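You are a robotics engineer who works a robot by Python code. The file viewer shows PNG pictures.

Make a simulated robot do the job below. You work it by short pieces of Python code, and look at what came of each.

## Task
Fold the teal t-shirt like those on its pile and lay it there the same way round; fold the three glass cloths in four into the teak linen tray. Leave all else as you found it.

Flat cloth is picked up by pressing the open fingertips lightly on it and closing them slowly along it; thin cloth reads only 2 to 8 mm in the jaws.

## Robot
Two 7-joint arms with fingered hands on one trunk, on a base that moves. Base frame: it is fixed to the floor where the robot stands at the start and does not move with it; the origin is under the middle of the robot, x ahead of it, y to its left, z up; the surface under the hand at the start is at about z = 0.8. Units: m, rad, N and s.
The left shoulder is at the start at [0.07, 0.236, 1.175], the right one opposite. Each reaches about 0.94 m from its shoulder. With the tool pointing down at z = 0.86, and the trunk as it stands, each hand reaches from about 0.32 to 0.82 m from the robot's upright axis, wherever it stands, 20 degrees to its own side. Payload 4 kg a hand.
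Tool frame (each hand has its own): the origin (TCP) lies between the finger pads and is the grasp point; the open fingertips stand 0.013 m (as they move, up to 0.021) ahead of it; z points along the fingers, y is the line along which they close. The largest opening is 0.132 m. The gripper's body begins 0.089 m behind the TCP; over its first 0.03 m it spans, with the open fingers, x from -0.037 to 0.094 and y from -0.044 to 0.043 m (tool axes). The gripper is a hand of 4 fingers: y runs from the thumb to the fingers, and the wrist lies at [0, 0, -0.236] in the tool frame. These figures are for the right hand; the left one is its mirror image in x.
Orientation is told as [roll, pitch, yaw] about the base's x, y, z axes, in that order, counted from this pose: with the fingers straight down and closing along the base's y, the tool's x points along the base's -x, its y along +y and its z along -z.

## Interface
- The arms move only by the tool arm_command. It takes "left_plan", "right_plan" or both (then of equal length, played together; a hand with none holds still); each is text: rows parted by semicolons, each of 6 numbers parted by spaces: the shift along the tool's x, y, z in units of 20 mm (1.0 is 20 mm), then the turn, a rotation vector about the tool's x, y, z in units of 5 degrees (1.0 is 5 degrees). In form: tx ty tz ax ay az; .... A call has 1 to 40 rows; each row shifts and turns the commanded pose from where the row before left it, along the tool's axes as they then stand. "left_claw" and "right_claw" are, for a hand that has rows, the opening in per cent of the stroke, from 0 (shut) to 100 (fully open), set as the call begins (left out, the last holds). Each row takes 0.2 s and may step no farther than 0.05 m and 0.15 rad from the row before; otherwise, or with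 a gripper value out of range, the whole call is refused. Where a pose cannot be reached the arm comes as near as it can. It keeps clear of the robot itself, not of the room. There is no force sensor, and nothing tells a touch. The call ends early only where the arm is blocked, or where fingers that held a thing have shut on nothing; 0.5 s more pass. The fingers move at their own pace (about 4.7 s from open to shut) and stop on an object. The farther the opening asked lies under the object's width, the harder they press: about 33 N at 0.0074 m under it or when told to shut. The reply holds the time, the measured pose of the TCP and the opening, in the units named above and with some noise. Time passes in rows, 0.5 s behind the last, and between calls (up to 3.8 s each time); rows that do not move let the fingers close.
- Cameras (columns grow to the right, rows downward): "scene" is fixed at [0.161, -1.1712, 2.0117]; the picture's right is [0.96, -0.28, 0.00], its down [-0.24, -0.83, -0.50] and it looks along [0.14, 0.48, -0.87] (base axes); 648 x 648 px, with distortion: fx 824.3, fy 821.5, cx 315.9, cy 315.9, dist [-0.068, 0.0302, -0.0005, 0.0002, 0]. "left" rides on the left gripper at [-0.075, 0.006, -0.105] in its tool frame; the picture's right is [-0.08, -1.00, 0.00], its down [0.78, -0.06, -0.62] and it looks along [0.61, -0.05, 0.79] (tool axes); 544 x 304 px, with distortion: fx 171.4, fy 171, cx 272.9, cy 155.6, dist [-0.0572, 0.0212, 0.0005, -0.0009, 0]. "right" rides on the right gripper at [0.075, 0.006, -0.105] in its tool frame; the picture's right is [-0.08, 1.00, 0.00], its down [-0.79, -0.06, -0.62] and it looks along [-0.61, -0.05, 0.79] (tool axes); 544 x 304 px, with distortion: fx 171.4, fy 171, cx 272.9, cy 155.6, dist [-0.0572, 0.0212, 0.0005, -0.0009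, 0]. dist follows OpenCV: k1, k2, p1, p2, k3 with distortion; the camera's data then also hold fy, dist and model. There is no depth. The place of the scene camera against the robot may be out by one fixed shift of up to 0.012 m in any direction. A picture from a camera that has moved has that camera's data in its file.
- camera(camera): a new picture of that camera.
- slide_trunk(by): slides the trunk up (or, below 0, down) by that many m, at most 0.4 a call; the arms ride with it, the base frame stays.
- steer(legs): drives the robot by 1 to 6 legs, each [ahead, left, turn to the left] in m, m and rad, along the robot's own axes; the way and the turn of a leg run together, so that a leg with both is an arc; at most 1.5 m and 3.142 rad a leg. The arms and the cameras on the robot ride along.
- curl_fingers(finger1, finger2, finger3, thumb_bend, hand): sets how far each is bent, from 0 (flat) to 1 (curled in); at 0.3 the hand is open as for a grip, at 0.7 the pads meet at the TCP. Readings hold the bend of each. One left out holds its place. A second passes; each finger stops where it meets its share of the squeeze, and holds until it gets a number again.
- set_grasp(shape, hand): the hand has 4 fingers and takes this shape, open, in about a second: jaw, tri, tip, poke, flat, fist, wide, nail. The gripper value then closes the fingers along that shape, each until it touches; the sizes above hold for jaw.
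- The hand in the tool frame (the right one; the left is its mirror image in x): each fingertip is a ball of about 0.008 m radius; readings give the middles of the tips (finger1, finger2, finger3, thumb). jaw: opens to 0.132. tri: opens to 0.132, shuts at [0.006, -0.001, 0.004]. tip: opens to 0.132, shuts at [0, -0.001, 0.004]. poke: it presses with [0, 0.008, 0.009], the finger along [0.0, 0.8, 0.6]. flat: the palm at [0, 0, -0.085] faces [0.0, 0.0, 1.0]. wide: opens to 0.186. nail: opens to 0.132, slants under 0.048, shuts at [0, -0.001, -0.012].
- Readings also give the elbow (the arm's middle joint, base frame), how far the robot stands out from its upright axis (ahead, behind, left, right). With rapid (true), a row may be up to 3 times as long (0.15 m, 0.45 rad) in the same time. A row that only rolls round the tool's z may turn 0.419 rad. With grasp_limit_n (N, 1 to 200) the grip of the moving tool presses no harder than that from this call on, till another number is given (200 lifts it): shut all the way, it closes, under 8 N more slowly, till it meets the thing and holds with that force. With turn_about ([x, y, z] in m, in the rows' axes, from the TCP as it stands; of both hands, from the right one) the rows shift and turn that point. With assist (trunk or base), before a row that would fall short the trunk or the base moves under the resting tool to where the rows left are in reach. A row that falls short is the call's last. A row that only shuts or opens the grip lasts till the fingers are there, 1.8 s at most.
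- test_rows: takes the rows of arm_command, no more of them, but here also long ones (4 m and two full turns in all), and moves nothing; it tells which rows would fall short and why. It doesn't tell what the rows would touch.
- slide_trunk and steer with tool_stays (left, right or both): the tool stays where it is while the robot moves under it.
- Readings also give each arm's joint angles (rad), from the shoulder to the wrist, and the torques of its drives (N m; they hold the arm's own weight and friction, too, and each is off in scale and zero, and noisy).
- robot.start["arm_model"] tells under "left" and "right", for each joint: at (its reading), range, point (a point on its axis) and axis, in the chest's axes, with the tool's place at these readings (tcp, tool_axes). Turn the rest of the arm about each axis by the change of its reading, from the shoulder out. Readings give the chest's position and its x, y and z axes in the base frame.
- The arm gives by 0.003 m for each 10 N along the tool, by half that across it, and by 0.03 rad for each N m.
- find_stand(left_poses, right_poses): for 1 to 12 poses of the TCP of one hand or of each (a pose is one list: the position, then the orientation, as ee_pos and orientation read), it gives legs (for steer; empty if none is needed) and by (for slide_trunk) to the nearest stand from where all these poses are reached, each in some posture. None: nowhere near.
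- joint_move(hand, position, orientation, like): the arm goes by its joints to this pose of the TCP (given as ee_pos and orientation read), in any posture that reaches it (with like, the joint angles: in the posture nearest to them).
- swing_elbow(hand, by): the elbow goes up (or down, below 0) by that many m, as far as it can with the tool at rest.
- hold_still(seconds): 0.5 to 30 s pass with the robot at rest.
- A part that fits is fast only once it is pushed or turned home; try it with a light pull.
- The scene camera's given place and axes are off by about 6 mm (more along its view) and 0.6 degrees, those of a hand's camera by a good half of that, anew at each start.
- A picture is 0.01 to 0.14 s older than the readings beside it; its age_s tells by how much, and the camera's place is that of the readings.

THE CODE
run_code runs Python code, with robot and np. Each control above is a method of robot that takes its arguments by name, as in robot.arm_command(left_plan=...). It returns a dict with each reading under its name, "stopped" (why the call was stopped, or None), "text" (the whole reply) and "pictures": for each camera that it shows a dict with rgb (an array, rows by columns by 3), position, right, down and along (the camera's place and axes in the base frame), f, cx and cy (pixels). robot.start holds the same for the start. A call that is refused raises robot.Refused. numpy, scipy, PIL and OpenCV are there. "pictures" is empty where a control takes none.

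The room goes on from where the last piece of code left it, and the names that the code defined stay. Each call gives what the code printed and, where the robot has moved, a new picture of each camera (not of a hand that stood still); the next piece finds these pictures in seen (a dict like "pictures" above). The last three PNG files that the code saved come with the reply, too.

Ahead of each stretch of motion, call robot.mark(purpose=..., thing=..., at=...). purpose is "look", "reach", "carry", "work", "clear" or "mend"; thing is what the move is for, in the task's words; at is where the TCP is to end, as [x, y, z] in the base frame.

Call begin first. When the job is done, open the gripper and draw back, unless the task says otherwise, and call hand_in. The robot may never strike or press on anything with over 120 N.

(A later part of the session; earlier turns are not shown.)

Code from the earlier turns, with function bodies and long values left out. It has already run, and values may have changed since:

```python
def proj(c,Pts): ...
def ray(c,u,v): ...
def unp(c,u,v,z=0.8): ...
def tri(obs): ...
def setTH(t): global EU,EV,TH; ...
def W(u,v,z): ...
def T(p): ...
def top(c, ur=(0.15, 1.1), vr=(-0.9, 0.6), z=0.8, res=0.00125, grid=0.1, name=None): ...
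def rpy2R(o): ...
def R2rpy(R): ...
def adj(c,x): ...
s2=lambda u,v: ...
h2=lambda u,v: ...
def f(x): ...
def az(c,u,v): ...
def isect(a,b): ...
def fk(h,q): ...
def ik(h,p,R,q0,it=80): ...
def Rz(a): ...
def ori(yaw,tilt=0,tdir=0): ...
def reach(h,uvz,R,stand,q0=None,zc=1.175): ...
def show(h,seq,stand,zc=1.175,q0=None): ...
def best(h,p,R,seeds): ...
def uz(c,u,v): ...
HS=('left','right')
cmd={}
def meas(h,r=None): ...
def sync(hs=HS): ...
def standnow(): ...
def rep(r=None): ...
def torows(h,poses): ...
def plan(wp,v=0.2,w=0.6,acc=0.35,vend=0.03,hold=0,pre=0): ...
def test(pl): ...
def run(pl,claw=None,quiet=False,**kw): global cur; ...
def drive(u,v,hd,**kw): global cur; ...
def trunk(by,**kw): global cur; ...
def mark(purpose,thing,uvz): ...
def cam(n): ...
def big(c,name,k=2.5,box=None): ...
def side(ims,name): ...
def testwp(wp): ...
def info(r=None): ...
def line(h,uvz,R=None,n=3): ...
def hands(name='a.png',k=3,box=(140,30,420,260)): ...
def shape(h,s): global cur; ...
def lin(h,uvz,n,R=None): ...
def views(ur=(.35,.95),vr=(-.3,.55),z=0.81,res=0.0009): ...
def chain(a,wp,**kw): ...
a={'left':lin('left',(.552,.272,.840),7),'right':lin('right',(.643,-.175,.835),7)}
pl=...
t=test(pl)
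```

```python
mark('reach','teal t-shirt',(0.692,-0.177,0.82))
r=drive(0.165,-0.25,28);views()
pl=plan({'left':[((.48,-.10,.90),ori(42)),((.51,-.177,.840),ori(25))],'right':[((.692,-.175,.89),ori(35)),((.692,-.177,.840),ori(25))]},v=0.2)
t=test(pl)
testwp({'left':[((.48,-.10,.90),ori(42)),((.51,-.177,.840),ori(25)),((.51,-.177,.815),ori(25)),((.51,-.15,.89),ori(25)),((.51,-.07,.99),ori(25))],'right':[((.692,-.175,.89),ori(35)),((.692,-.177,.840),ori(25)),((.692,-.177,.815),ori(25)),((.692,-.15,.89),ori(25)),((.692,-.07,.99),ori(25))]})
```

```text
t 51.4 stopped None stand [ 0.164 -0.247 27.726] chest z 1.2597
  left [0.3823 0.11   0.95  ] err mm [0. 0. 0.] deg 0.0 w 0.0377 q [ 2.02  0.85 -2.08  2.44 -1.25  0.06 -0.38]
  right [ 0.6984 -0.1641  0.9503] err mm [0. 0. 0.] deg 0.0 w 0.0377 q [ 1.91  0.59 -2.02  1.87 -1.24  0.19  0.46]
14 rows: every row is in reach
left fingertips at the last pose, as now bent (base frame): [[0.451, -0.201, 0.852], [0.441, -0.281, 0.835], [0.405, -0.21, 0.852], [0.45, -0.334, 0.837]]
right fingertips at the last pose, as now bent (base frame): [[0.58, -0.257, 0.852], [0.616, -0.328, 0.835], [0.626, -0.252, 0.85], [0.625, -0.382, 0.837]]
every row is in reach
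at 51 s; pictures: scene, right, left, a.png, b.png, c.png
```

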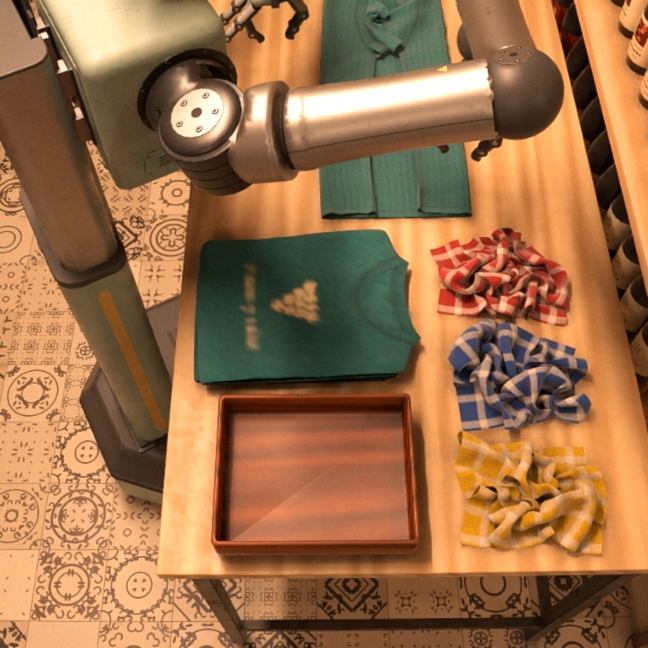

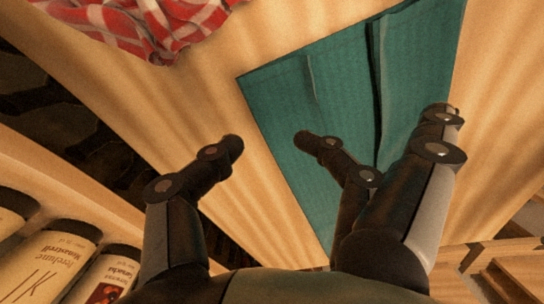

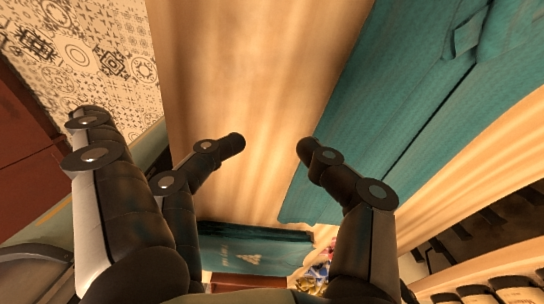

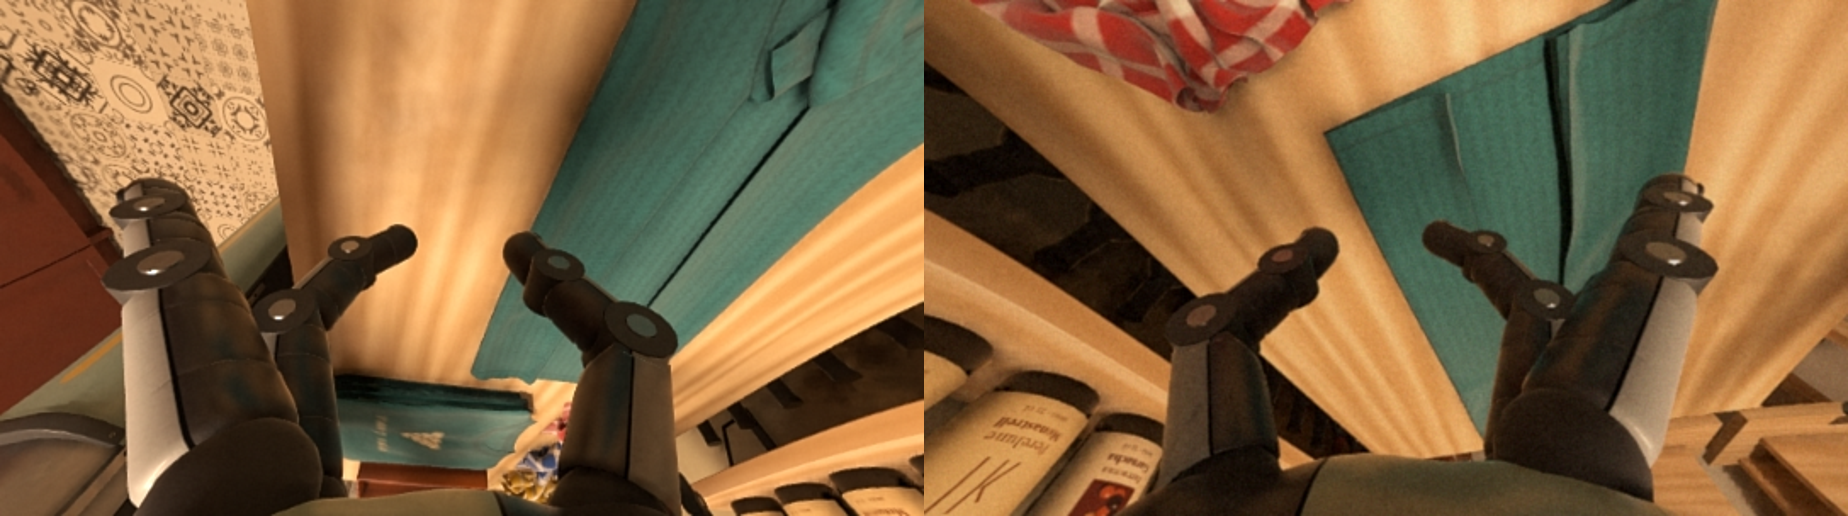

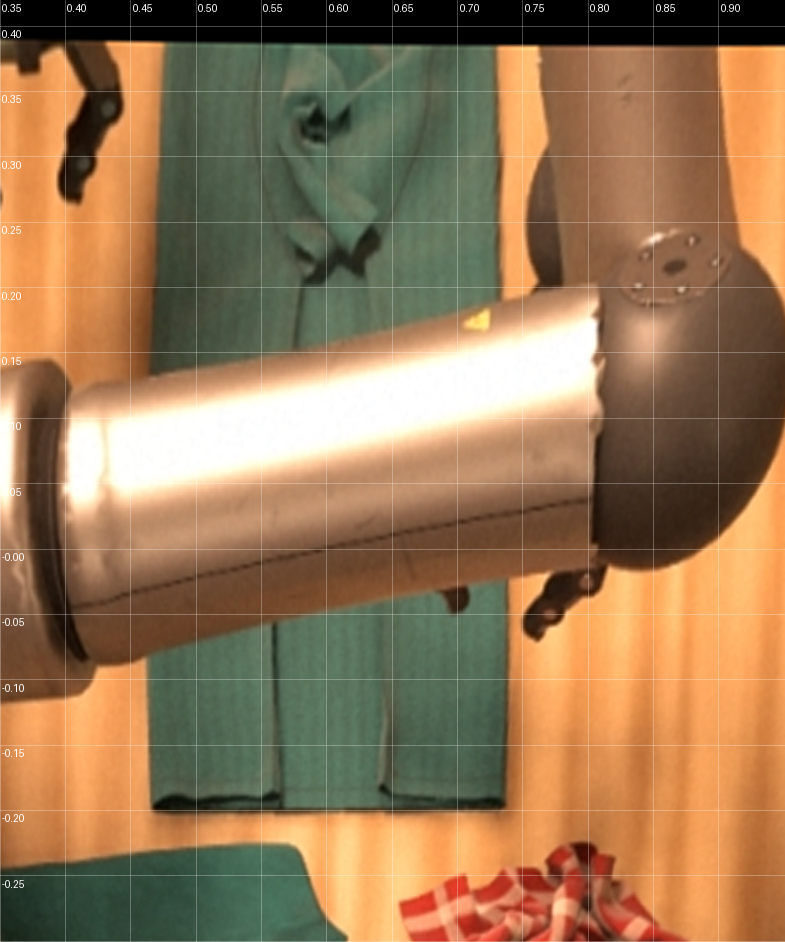

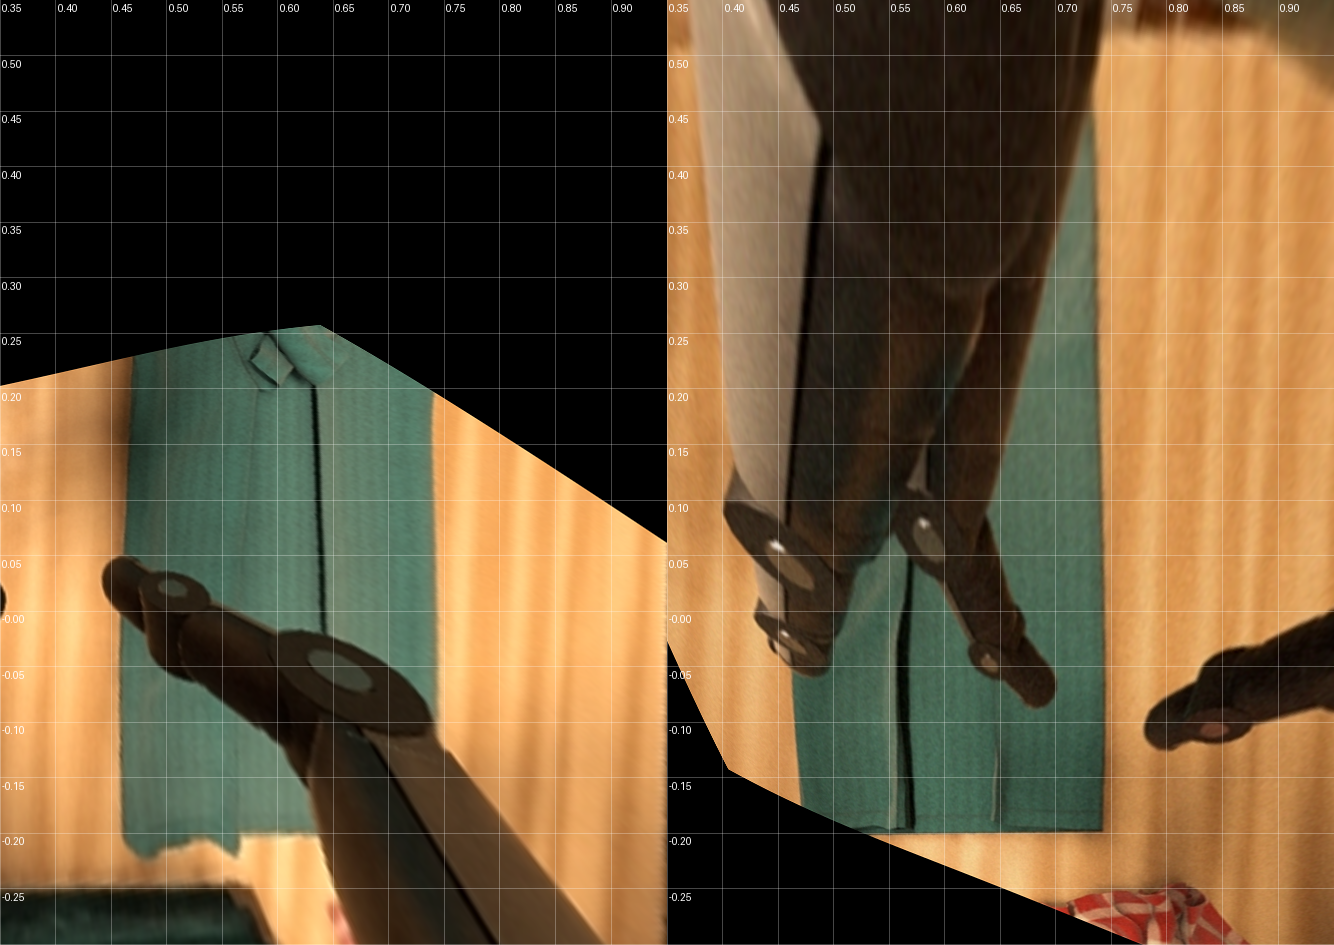

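```python
mark('reach','teal t-shirt',(0.692,-0.179,0.816))
Rg=ori(22,2.5,112)
pl=plan({'left':[((.48,-.10,.90),ori(42)),((.508,-.178,.842),Rg),((.508,-.180,.814),Rg)],'right':[((.694,-.175,.89),ori(35)),((.694,-.178,.842),Rg),((.694,-.179,.8155),Rg)]},v=0.2,vend=0.015)
t=test(pl)
if 'short' not in t['text']:
    r=run(pl,claw={'left':.040,'right':.040});info();hands()
```

```text
16 rows: every row is in reach
left fingertips at the last pose, as now bent (base frame): [[0.453, -0.205, 0.831], [0.439, -0.283, 0.81], [0.408, -0.211, 0.831], [0.446, -0.337, 0.81]]
right fingertips at the last pose, as now bent (base frame): [[0.587, -0.258, 0.832], [0.619, -0.33, 0.812], [0.633, -0.256, 0.83], [0.625, -0.385, 0.811]]
t 55.1 stopped None stand [ 0.164 -0.247 27.611] chest z 1.2581
  left [ 0.5088 -0.1828  0.8154] err mm [ 0.8 -2.8  1.4] deg 0.3 w 0.042 q [ 1.67 -0.26 -2.08  1.75 -1.08  0.01 -1.25]
  right [ 0.6948 -0.1807  0.8194] err mm [ 0.8 -1.7  3.9] deg 0.5 w 0.0418 q [ 1.61  0.64 -2.03  1.78 -1.09 -0.05  1.21]
left bend [0.0, 0.58, 0.01, 0.57] tips(tool) [[-0.0231, 0.1026, -0.0117], [-0.0004, 0.029, 0.0052], [0.0241, 0.1024, -0.0117], [0.0001, -0.0288, 0.0032]] 
   tips(uvz) [[0.4921, -0.0797, 0.8321], [0.4982, -0.1556, 0.8116], [0.4484, -0.0975, 0.8321], [0.5193, -0.2094, 0.8108]] 
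   tq [14.43, -0.49, 6.73, -1.21, 0.27, 0.23, -0.18]
right bend [0.01, 0.59, 0.02, 0.57] tips(tool) [[0.0236, 0.1037, -0.0124], [0.0001, 0.0274, 0.0044], [-0.023, 0.1, -0.0097], [-0.0003, -0.0297, 0.0028]] 
   tips(uvz) [[0.6338, -0.0945, 0.8368], [0.6843, -0.1552, 0.8163], [0.6783, -0.08, 0.8341], [0.7063, -0.2079, 0.8151]] 
   tq [11.96, -1.13, 5.49, -1.92, 0.04, -0.15, -0.24]
at 55 s; pictures: scene, right, left, a.png
```

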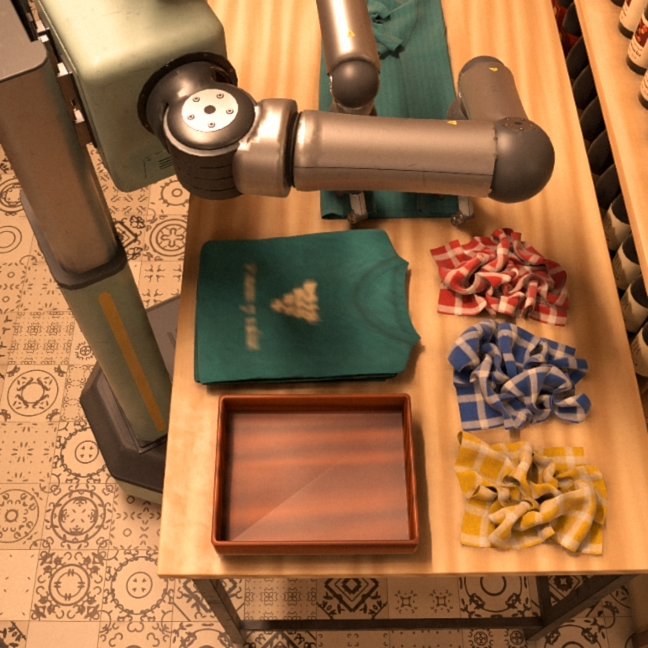

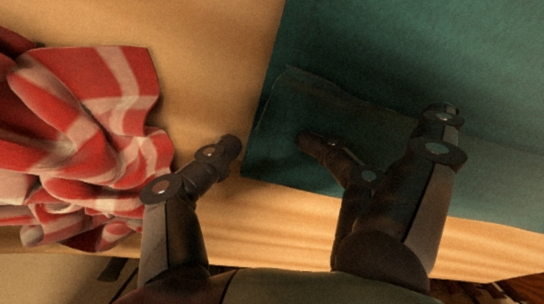

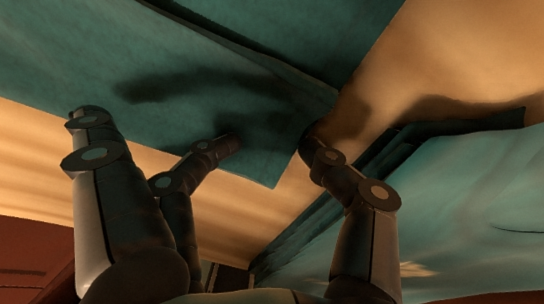

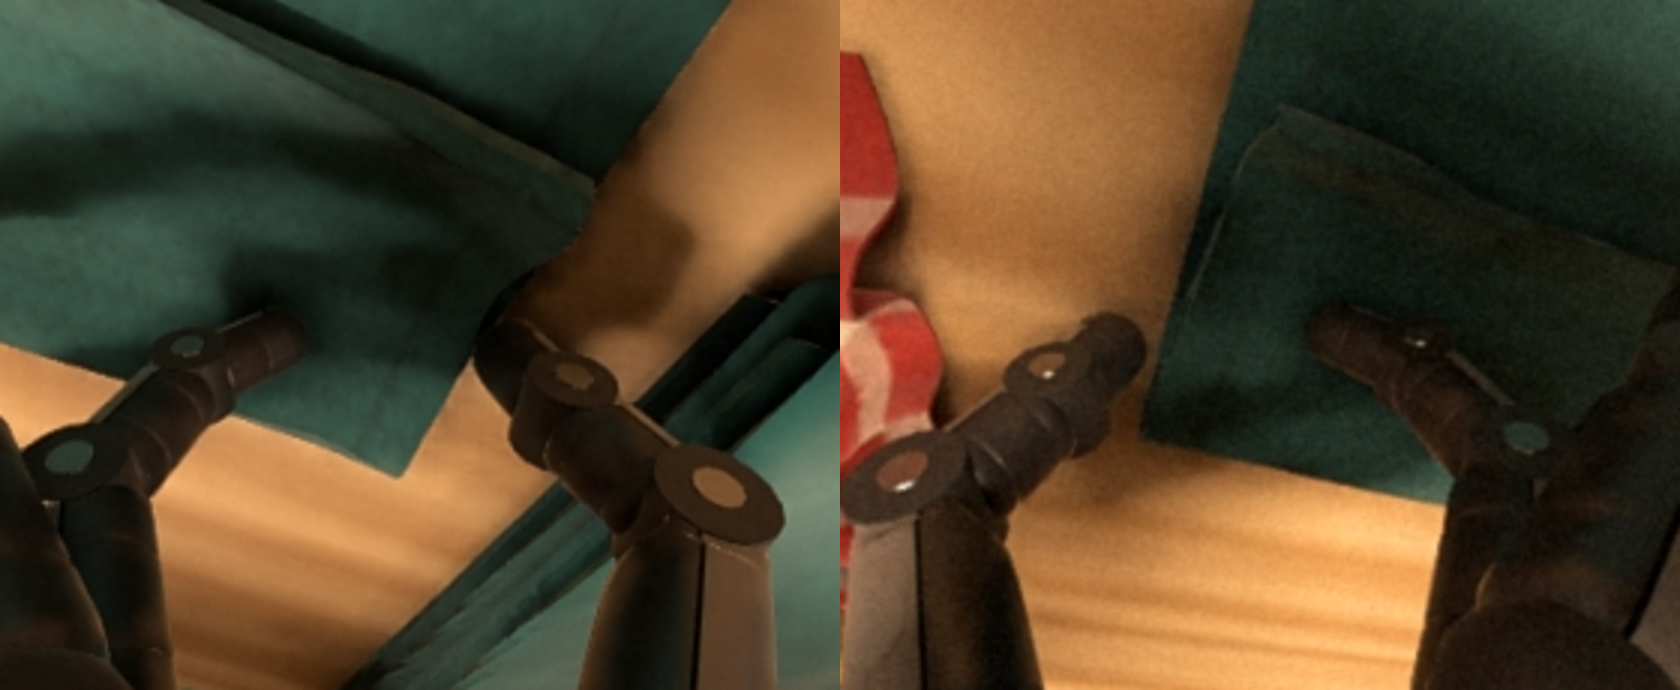

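```python
mark('work','teal t-shirt',(0.692,-0.175,0.816))
a={'left':lin('left',(.508,-.180,.812),1),'right':lin('right',(.694,-.179,.8155),1)}
sv=dict(cmd);cmd.update({h:a[h][-1] for h in a})
b={'left':lin('left',(.506,-.175,.812),7),'right':lin('right',(.692,-.174,.8155),7)};cmd.update(sv)
r=run({h:a[h]+b[h] for h in HS},claw={'left':0,'right':0});info();hands()
```

```text
t 57.2 stopped None stand [ 0.164 -0.247 27.611] chest z 1.2585
  left [ 0.5069 -0.1791  0.8138] err mm [ 0.9 -4.1  1.8] deg 0.1 w 0.016 q [ 1.62 -0.23 -2.04  1.75 -1.13 -0.03 -1.28]
  right [ 0.6941 -0.1775  0.8194] err mm [ 2.1 -3.5  3.9] deg 0.3 w 0.0168 q [ 1.6   0.62 -2.02  1.77 -1.1  -0.05  1.23]
left bend [0.26, 0.73, 0.26, 0.66] tips(tool) [[-0.0228, 0.0779, 0.004], [0.001, 0.0034, -0.0009], [0.0231, 0.078, 0.0038], [-0.0002, -0.0129, 0.0007]] 
   tips(uvz) [[0.4989, -0.0982, 0.8132], [0.5047, -0.1764, 0.8148], [0.4563, -0.1153, 0.8134], [0.5119, -0.191, 0.8125]] 
   tq [15.55, 0.23, 5.84, -1.3, -0.44, 0.29, -0.25]
right bend [0.01, 0.62, 0.03, 0.7] tips(tool) [[0.0236, 0.1037, -0.0124], [-0.0003, 0.0226, 0.0034], [-0.023, 0.1, -0.0097], [-0.0005, -0.0097, 0.0036]] 
   tips(uvz) [[0.634, -0.0905, 0.8362], [0.686, -0.1563, 0.817], [0.6786, -0.0766, 0.8334], [0.6982, -0.1861, 0.8154]] 
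   tq [11.93, -3.08, 6.48, -1.66, 0.76, -0.1, -0.14]
at 57 s; pictures: scene, right, left, a.png
```

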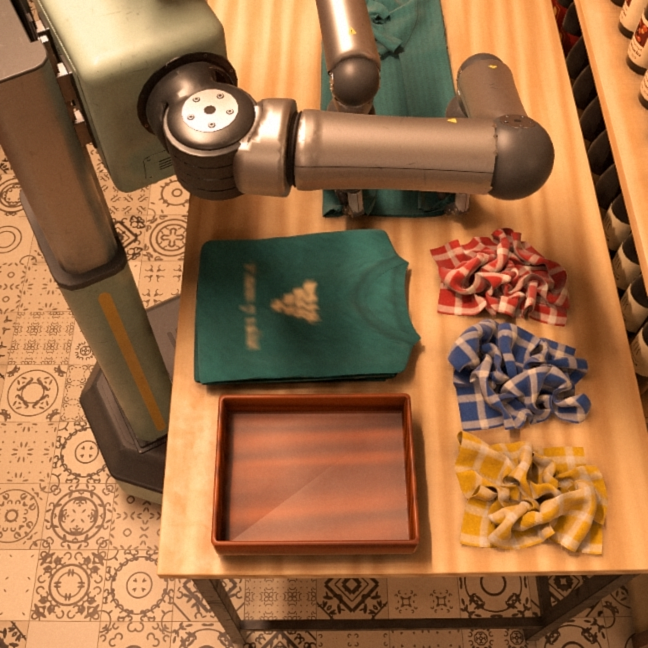

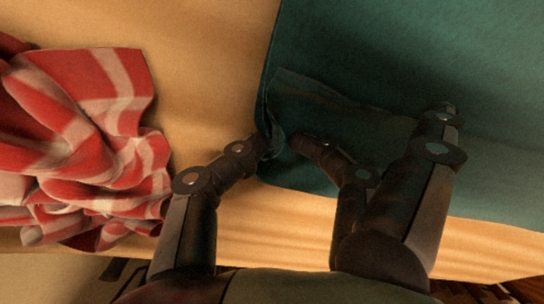

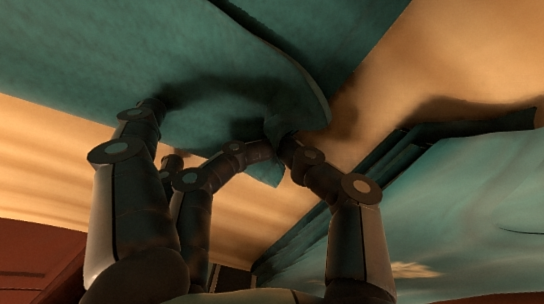

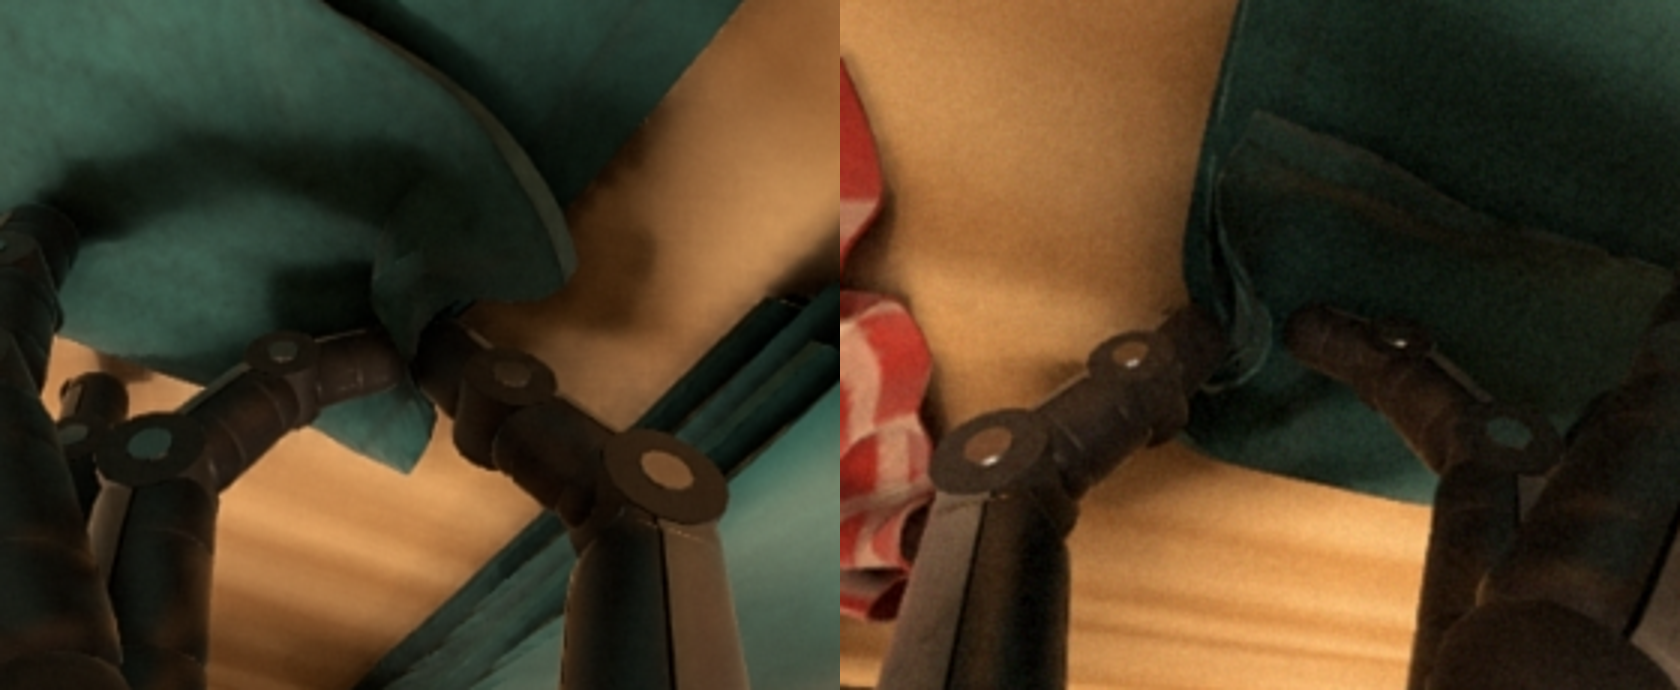

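```python
r=run({'right':lin('right',(.692,-.174,.8178),1)+[(W(.692,-.174,.8178),cmd['right'][1])]*4},claw={'right':0});info();hands()
```

```text
t 59.2 stopped None stand [ 0.164 -0.247 27.611] chest z 1.2586
  left [ 0.5071 -0.1785  0.8139] err mm [ 1.1 -3.5  1.9] deg 0.1 w 0.0152 q [ 1.62 -0.23 -2.04  1.76 -1.13 -0.03 -1.28]
  right [ 0.6932 -0.1767  0.8188] err mm [ 1.2 -2.7  1. ] deg 0.2 w 0.0095 q [ 1.6   0.62 -2.02  1.77 -1.1  -0.05  1.23]
left bend [0.26, 0.73, 0.26, 0.66] tips(tool) [[-0.0228, 0.0779, 0.004], [0.001, 0.0034, -0.0009], [0.0231, 0.078, 0.0038], [-0.0002, -0.0129, 0.0007]] 
   tips(uvz) [[0.4991, -0.0977, 0.8133], [0.5049, -0.1758, 0.8149], [0.4564, -0.1147, 0.8135], [0.512, -0.1904, 0.8126]] 
   tq [15.03, 0.49, 6.15, -1.11, -0.36, 0.07, -0.17]
right bend [0.2, 0.66, 0.16, 0.7] tips(tool) [[0.0224, 0.0846, 0.0011], [-0.0001, 0.0167, 0.0019], [-0.0225, 0.0867, -0.0008], [0.0005, -0.0018, 0.0018]] 
   tips(uvz) [[0.641, -0.1065, 0.8215], [0.6871, -0.1611, 0.8177], [0.6819, -0.088, 0.8235], [0.6934, -0.1785, 0.8169]] 
   tq [14.79, -1.39, 7.0, -1.9, -0.24, -0.05, -0.16]
at 59 s; pictures: scene, right, a.png
```

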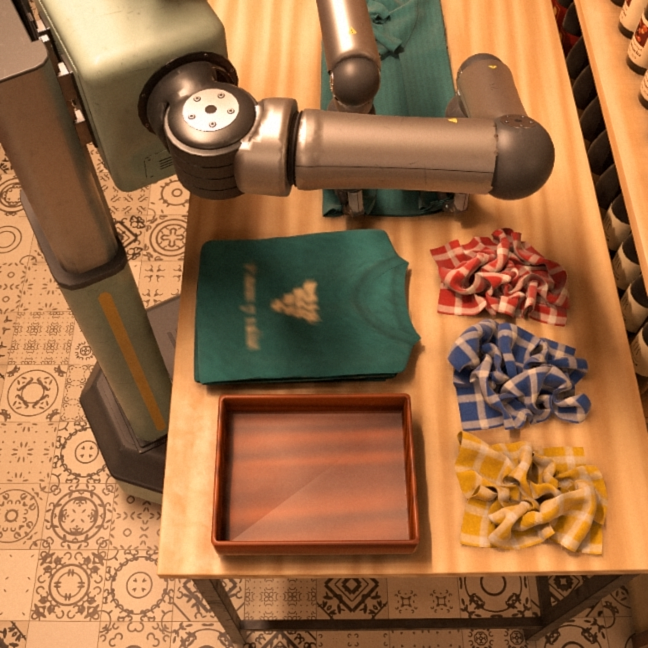

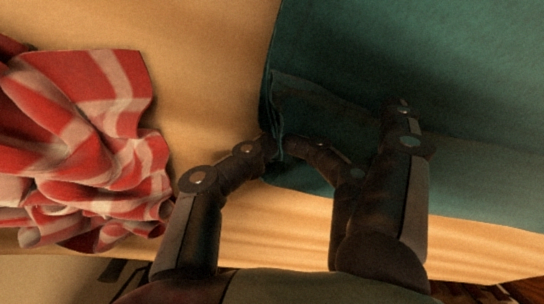

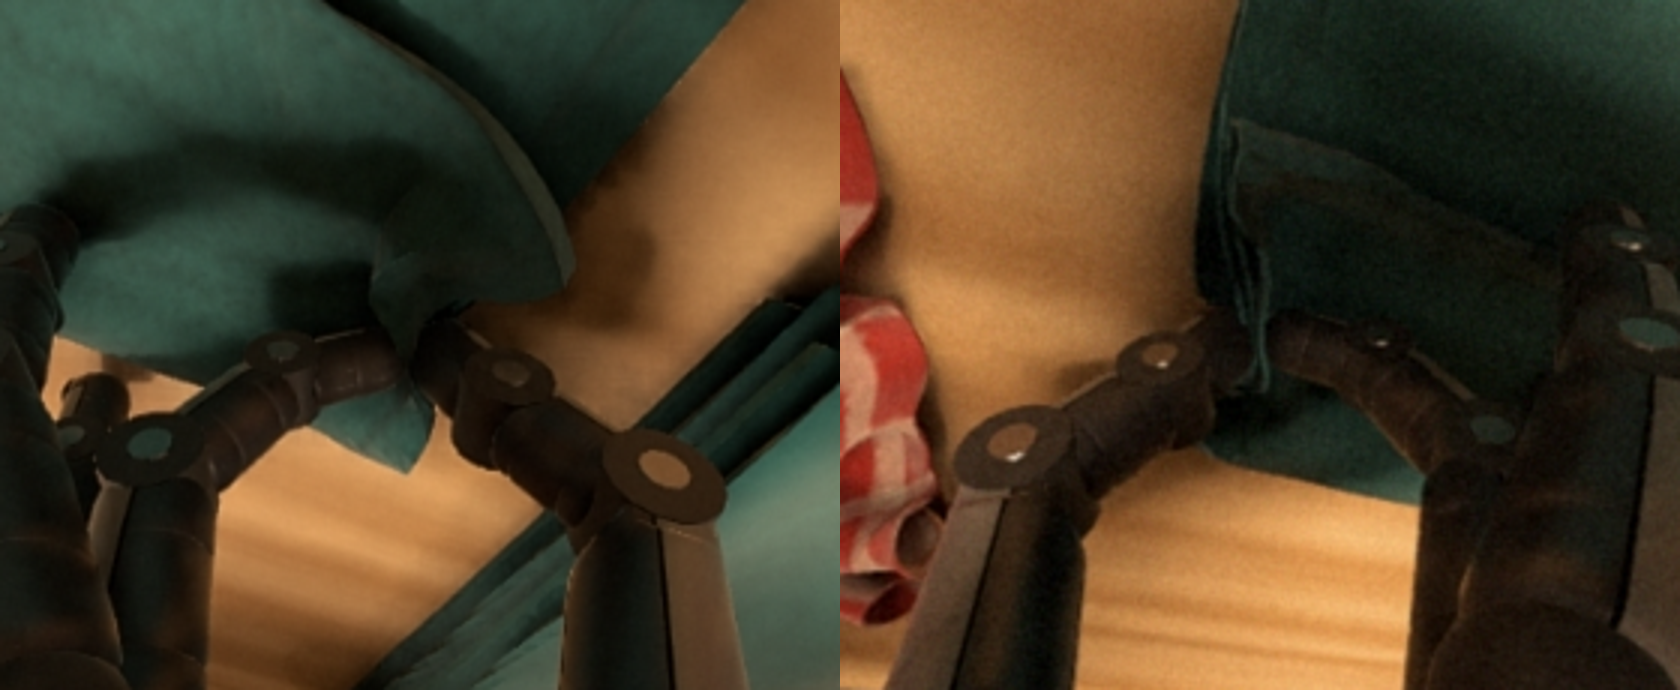

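```python
mark('work','teal t-shirt',(0.692,-0.06,1.01))
Rh=ori(22)
pl=plan({'left':[((.507,-.160,.85),Rh),((.506,-.115,.93),Rh),((.506,-.06,1.01),Rh)],'right':[((.693,-.159,.853),Rh),((.693,-.114,.932),Rh),((.693,-.06,1.012),Rh)]},v=0.14,vend=0.05)
t=test(pl)
if 'short' not in t['text']:
    r=run(pl);views()
```

```text
10 rows: every row is in reach
left fingertips at the last pose, as now bent (base frame): [[0.486, -0.113, 1.007], [0.471, -0.189, 1.011], [0.44, -0.118, 1.006], [0.473, -0.206, 1.009]]
right fingertips at the last pose, as now bent (base frame): [[0.619, -0.162, 1.011], [0.65, -0.226, 1.01], [0.665, -0.153, 1.012], [0.652, -0.243, 1.01]]
t 62.5 stopped None stand [ 0.164 -0.247 27.611] chest z 1.2587
  left [ 0.5058 -0.0617  1.01  ] err mm [-0.2 -1.7  0. ] deg 0.3 w 0.0145 q [ 2.04  0.22 -1.83  2.1  -1.21  0.32 -1.36]
  right [ 0.6919 -0.0603  1.0121] err mm [-1.1 -0.3  0.1] deg 0.2 w 0.0092 q [ 2.02  0.29 -2.03  1.61 -1.23  0.41  1.4 ]
at 63 s; pictures: scene, right, left, a.png, b.png, c.png
```

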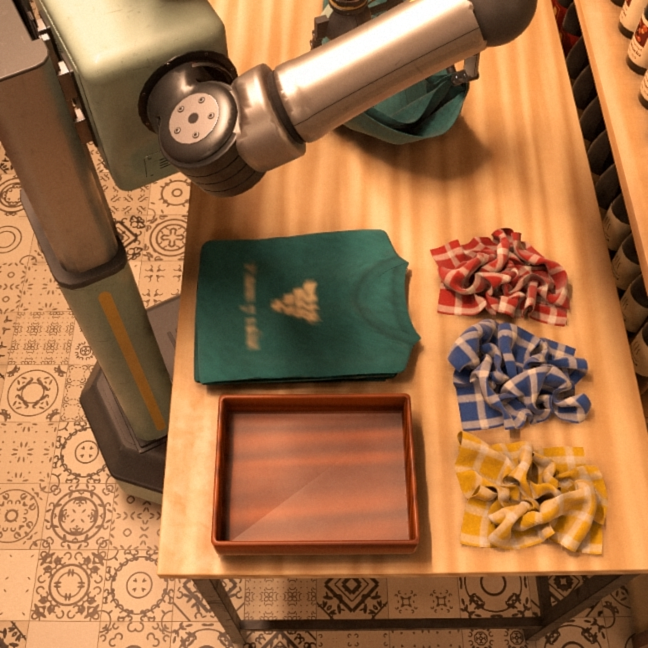

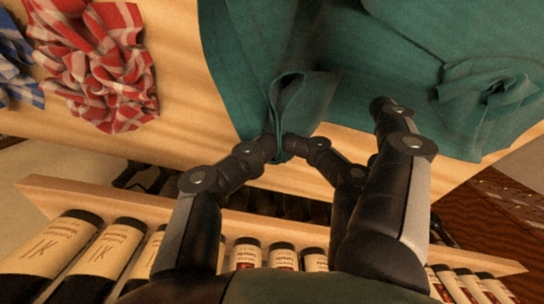

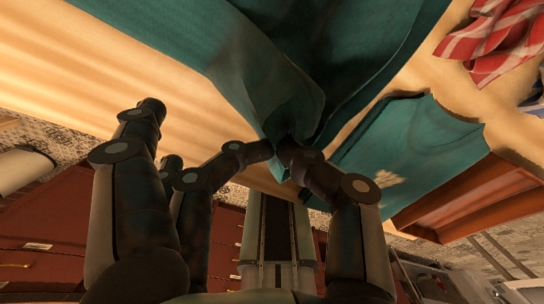

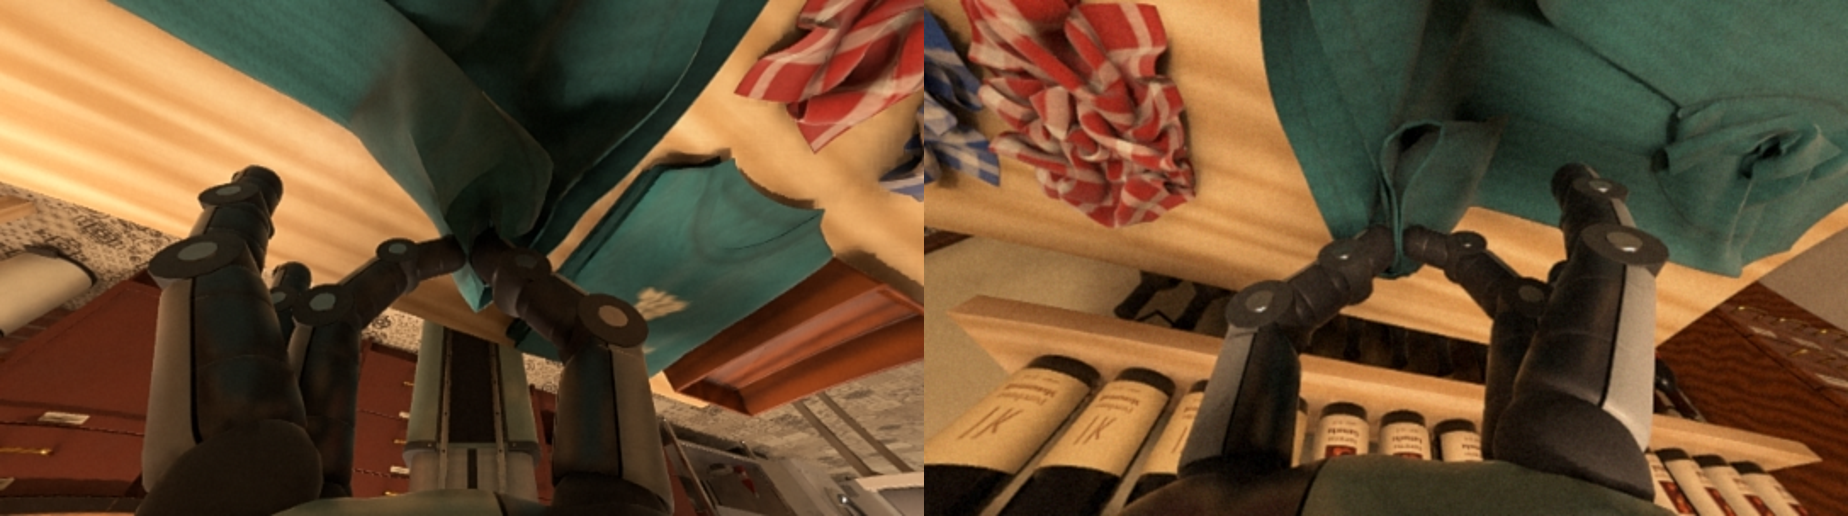

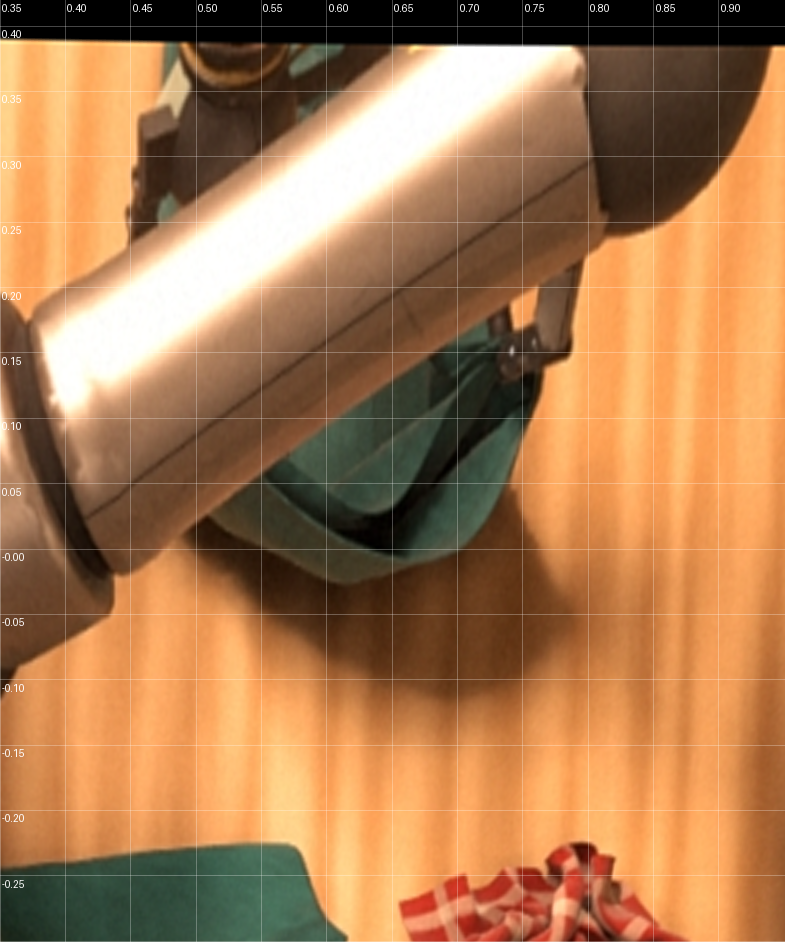

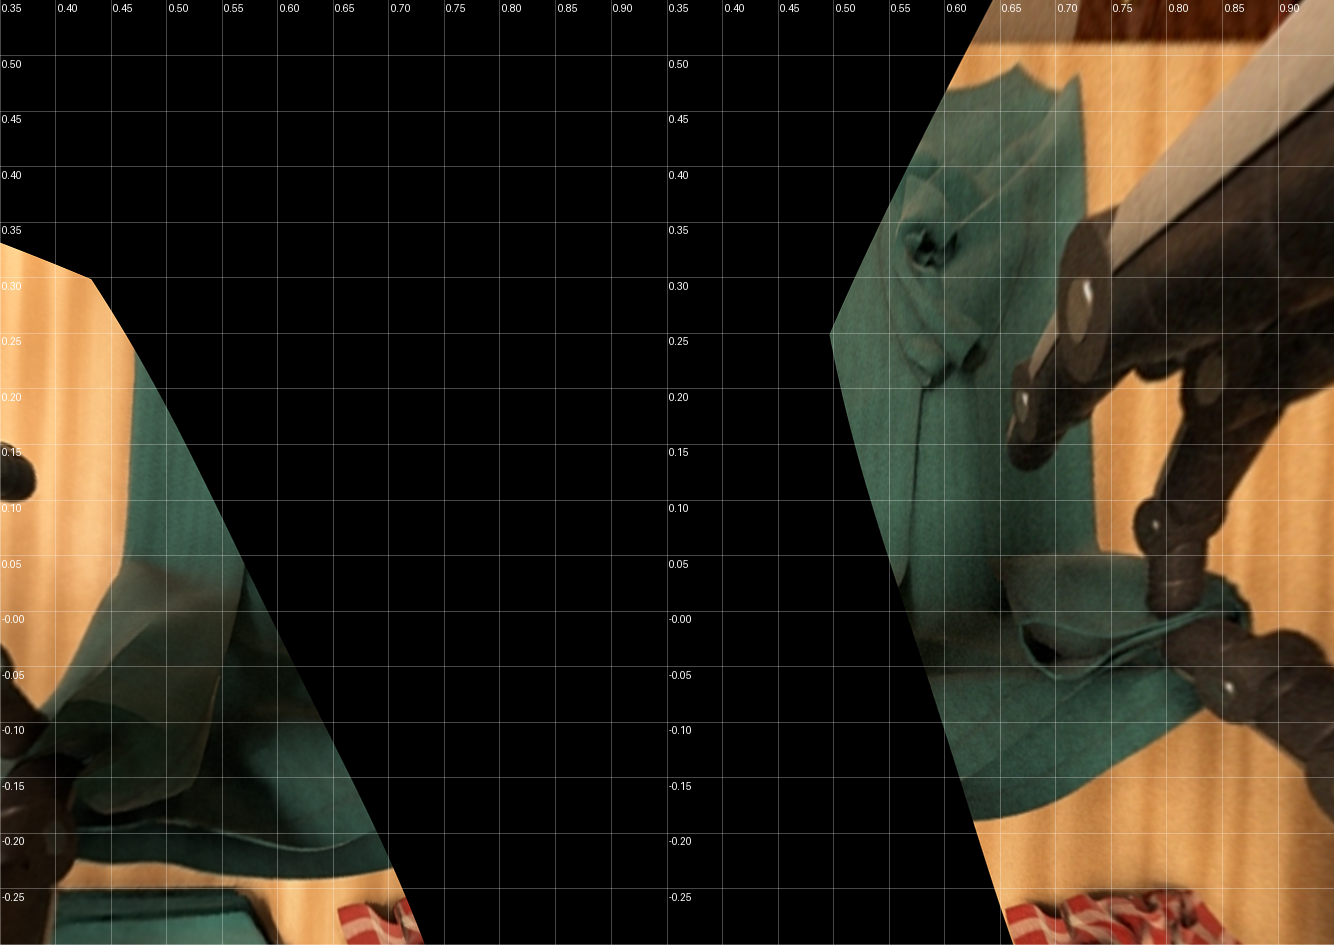

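```python
sync()
mark('mend','teal t-shirt',(0.696,-0.185,0.828))
pl=plan({'left':[((.502,-.125,.93),Rh),((.501,-.168,.86),Rh),((.504,-.186,.826),Rh)],'right':[((.697,-.124,.932),Rh),((.698,-.166,.863),Rh),((.696,-.181,.829),Rh)]},v=0.12)
t=test(pl)
if 'short' not in t['text']:
    r=run(pl);views(vr=(-.3,.3))
```

```text
11 rows: every row is in reach
left fingertips at the last pose, as now bent (base frame): [[0.452, -0.232, 0.822], [0.438, -0.309, 0.827], [0.406, -0.238, 0.822], [0.44, -0.325, 0.825]]
right fingertips at the last pose, as now bent (base frame): [[0.592, -0.285, 0.826], [0.622, -0.344, 0.827], [0.637, -0.27, 0.829], [0.624, -0.36, 0.827]]
t 65.8 stopped None stand [ 0.164 -0.247 27.611] chest z 1.2596
  left [ 0.5055 -0.1853  0.8265] err mm [1.5 0.7 0.5] deg 0.4 w 0.0145 q [ 1.66 -0.22 -2.04  1.81 -1.08 -0.03 -1.24]
  right [ 0.6968 -0.1811  0.8291] err mm [ 0.8 -0.1  0.1] deg 0.3 w 0.0092 q [ 1.76  0.54 -2.23  1.8  -0.99  0.03  1.31]
at 66 s; pictures: scene, right, left, a.png, b.png, c.png
```

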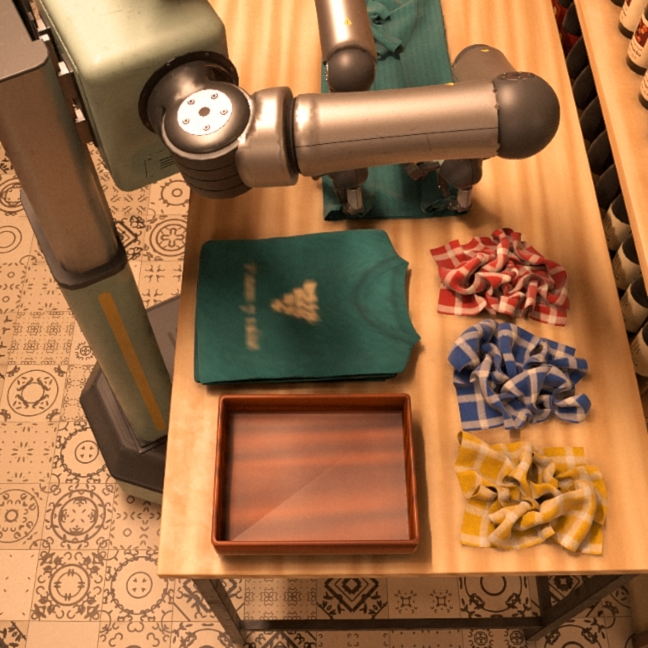

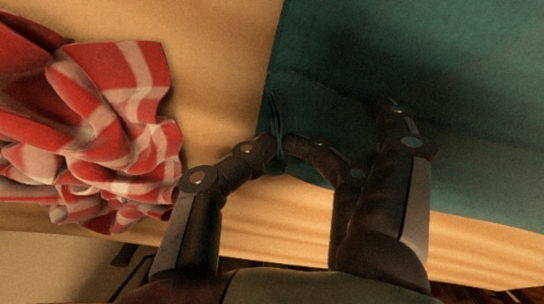

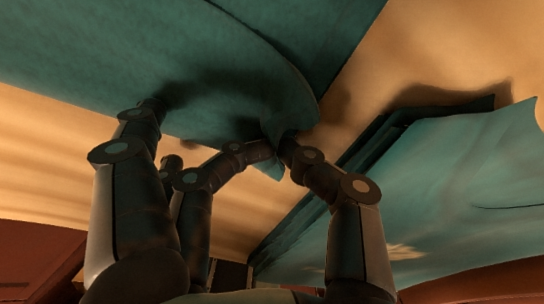

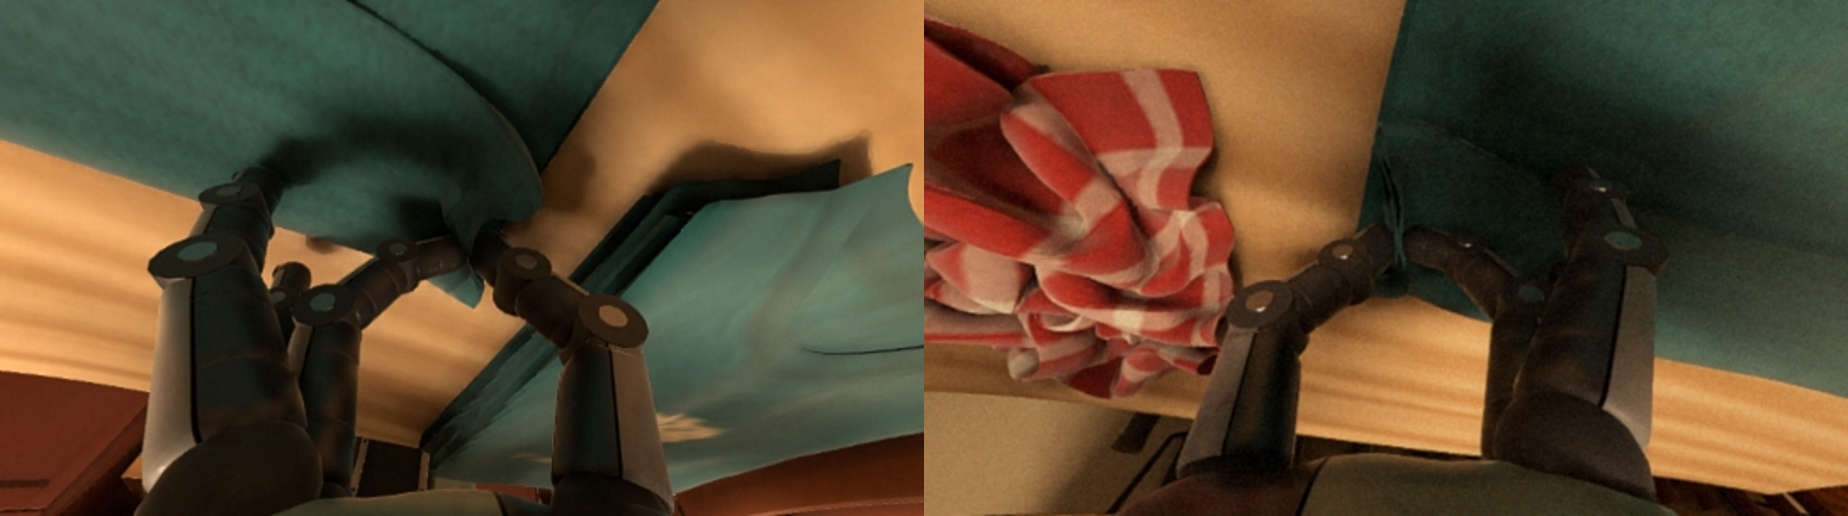

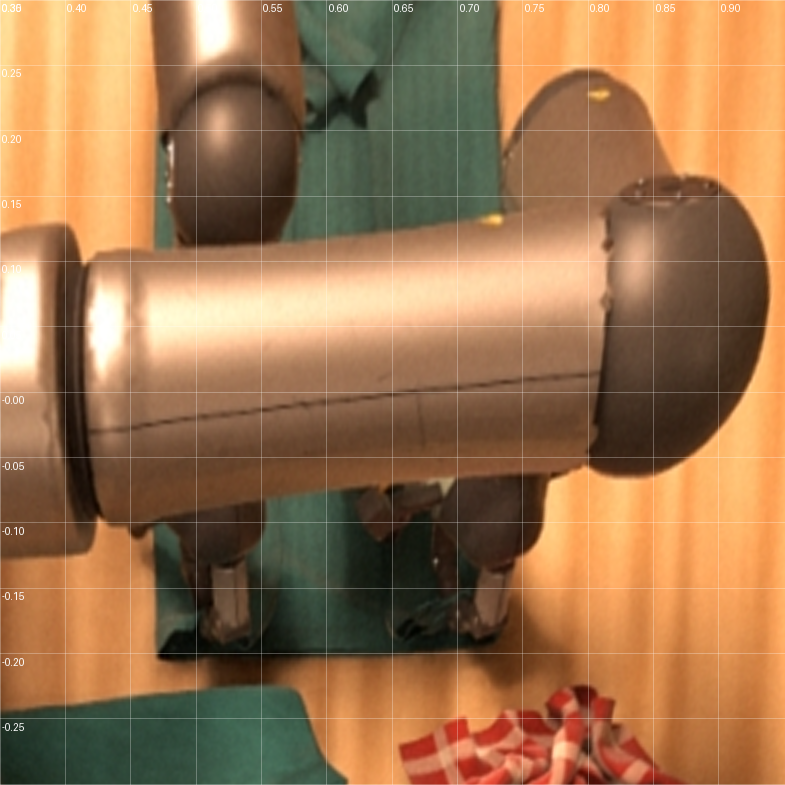

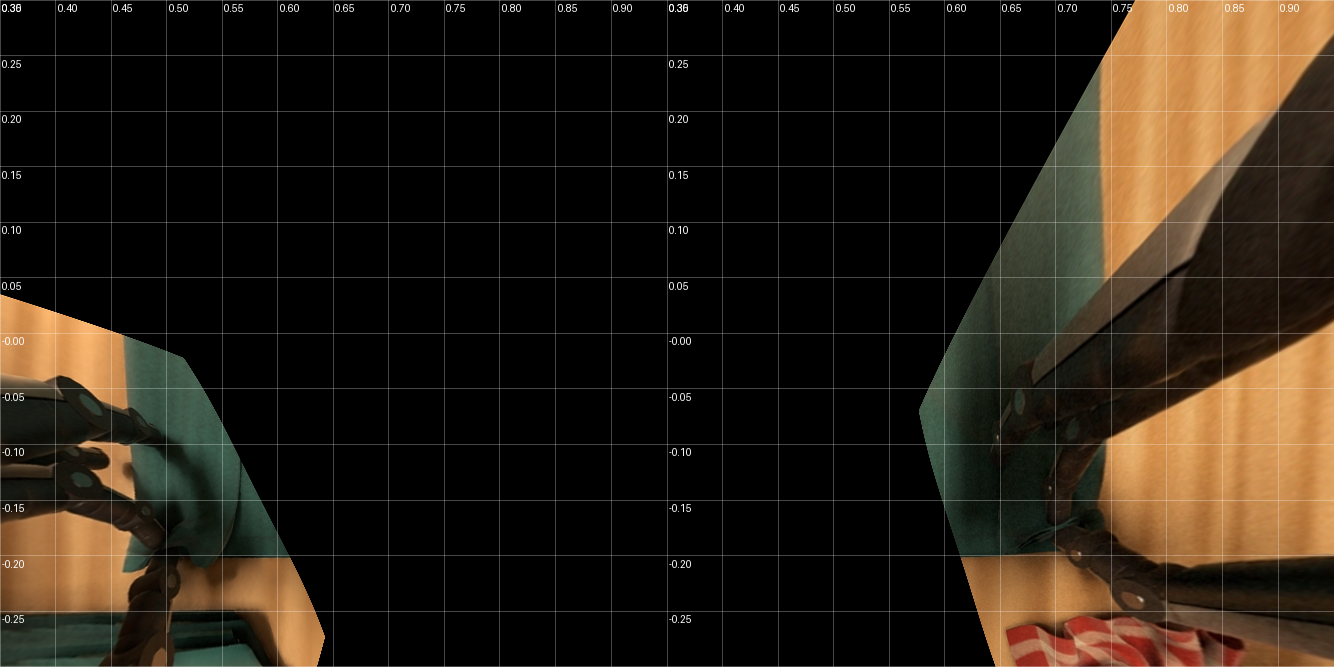

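```python
mark('mend','teal t-shirt',(0.717,-0.18,0.86))
a={'left':lin('left',(.506,-.193,.838),6),'right':lin('right',(.700,-.192,.840),6)}
pl=chain(a,{'left':[((.498,-.188,.872),ori(40)),((.484,-.182,.865),ori(90))],'right':[((.706,-.188,.874),ori(40)),((.718,-.180,.865),ori(90))]},v=0.2,w=0.7)
t=test(pl)
if 'short' not in t['text']:
    r=run(pl,claw={'left':.040,'right':.040});views(vr=(-.3,.3));info()
```

```text
18 rows: every row is in reach
left fingertips at the last pose, as now bent (base frame): [[0.351, -0.261, 0.861], [0.416, -0.302, 0.866], [0.339, -0.305, 0.861], [0.433, -0.307, 0.864]]
right fingertips at the last pose, as now bent (base frame): [[0.564, -0.366, 0.862], [0.63, -0.361, 0.863], [0.567, -0.32, 0.865], [0.646, -0.365, 0.863]]
t 69.8 stopped None stand [ 0.164 -0.247 27.611] chest z 1.2592
  left [ 0.485  -0.182   0.8648] err mm [ 1.  -0.  -0.2] deg 0.4 w 0.0405 q [ 1.66 -0.14 -1.9   1.93 -1.22 -0.04  0.  ]
  right [ 0.7191 -0.1811  0.8649] err mm [ 1.1 -1.1 -0.1] deg 0.2 w 0.0405 q [ 1.82  0.56 -2.2   1.77 -1.05  0.11  0.09]
left bend [0.01, 0.58, 0.01, 0.58] tips(tool) [[-0.0228, 0.1025, -0.0122], [-0.0006, 0.0278, 0.0055], [0.0227, 0.1024, -0.0119], [-0.0006, -0.0288, 0.0028]] 
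   tips(uvz) [[0.3824, -0.1598, 0.8771], [0.4572, -0.1816, 0.8594], [0.3827, -0.2053, 0.877], [0.5138, -0.1812, 0.8619]] 
   tq [15.72, 1.18, 8.11, -0.3, 0.09, 0.14, -0.19]
right bend [0.01, 0.58, 0.01, 0.58] tips(tool) [[0.0232, 0.1022, -0.0126], [0.0008, 0.0274, 0.0058], [-0.0232, 0.1018, -0.0124], [0.0006, -0.0301, 0.0043]] 
   tips(uvz) [[0.6168, -0.204, 0.8775], [0.6917, -0.1818, 0.8591], [0.6174, -0.1576, 0.8773], [0.7492, -0.1818, 0.8606]] 
   tq [16.26, -2.69, 7.71, -2.45, 0.16, 0.0, -0.1]
at 70 s; pictures: scene, right, left, a.png, b.png, c.png
```

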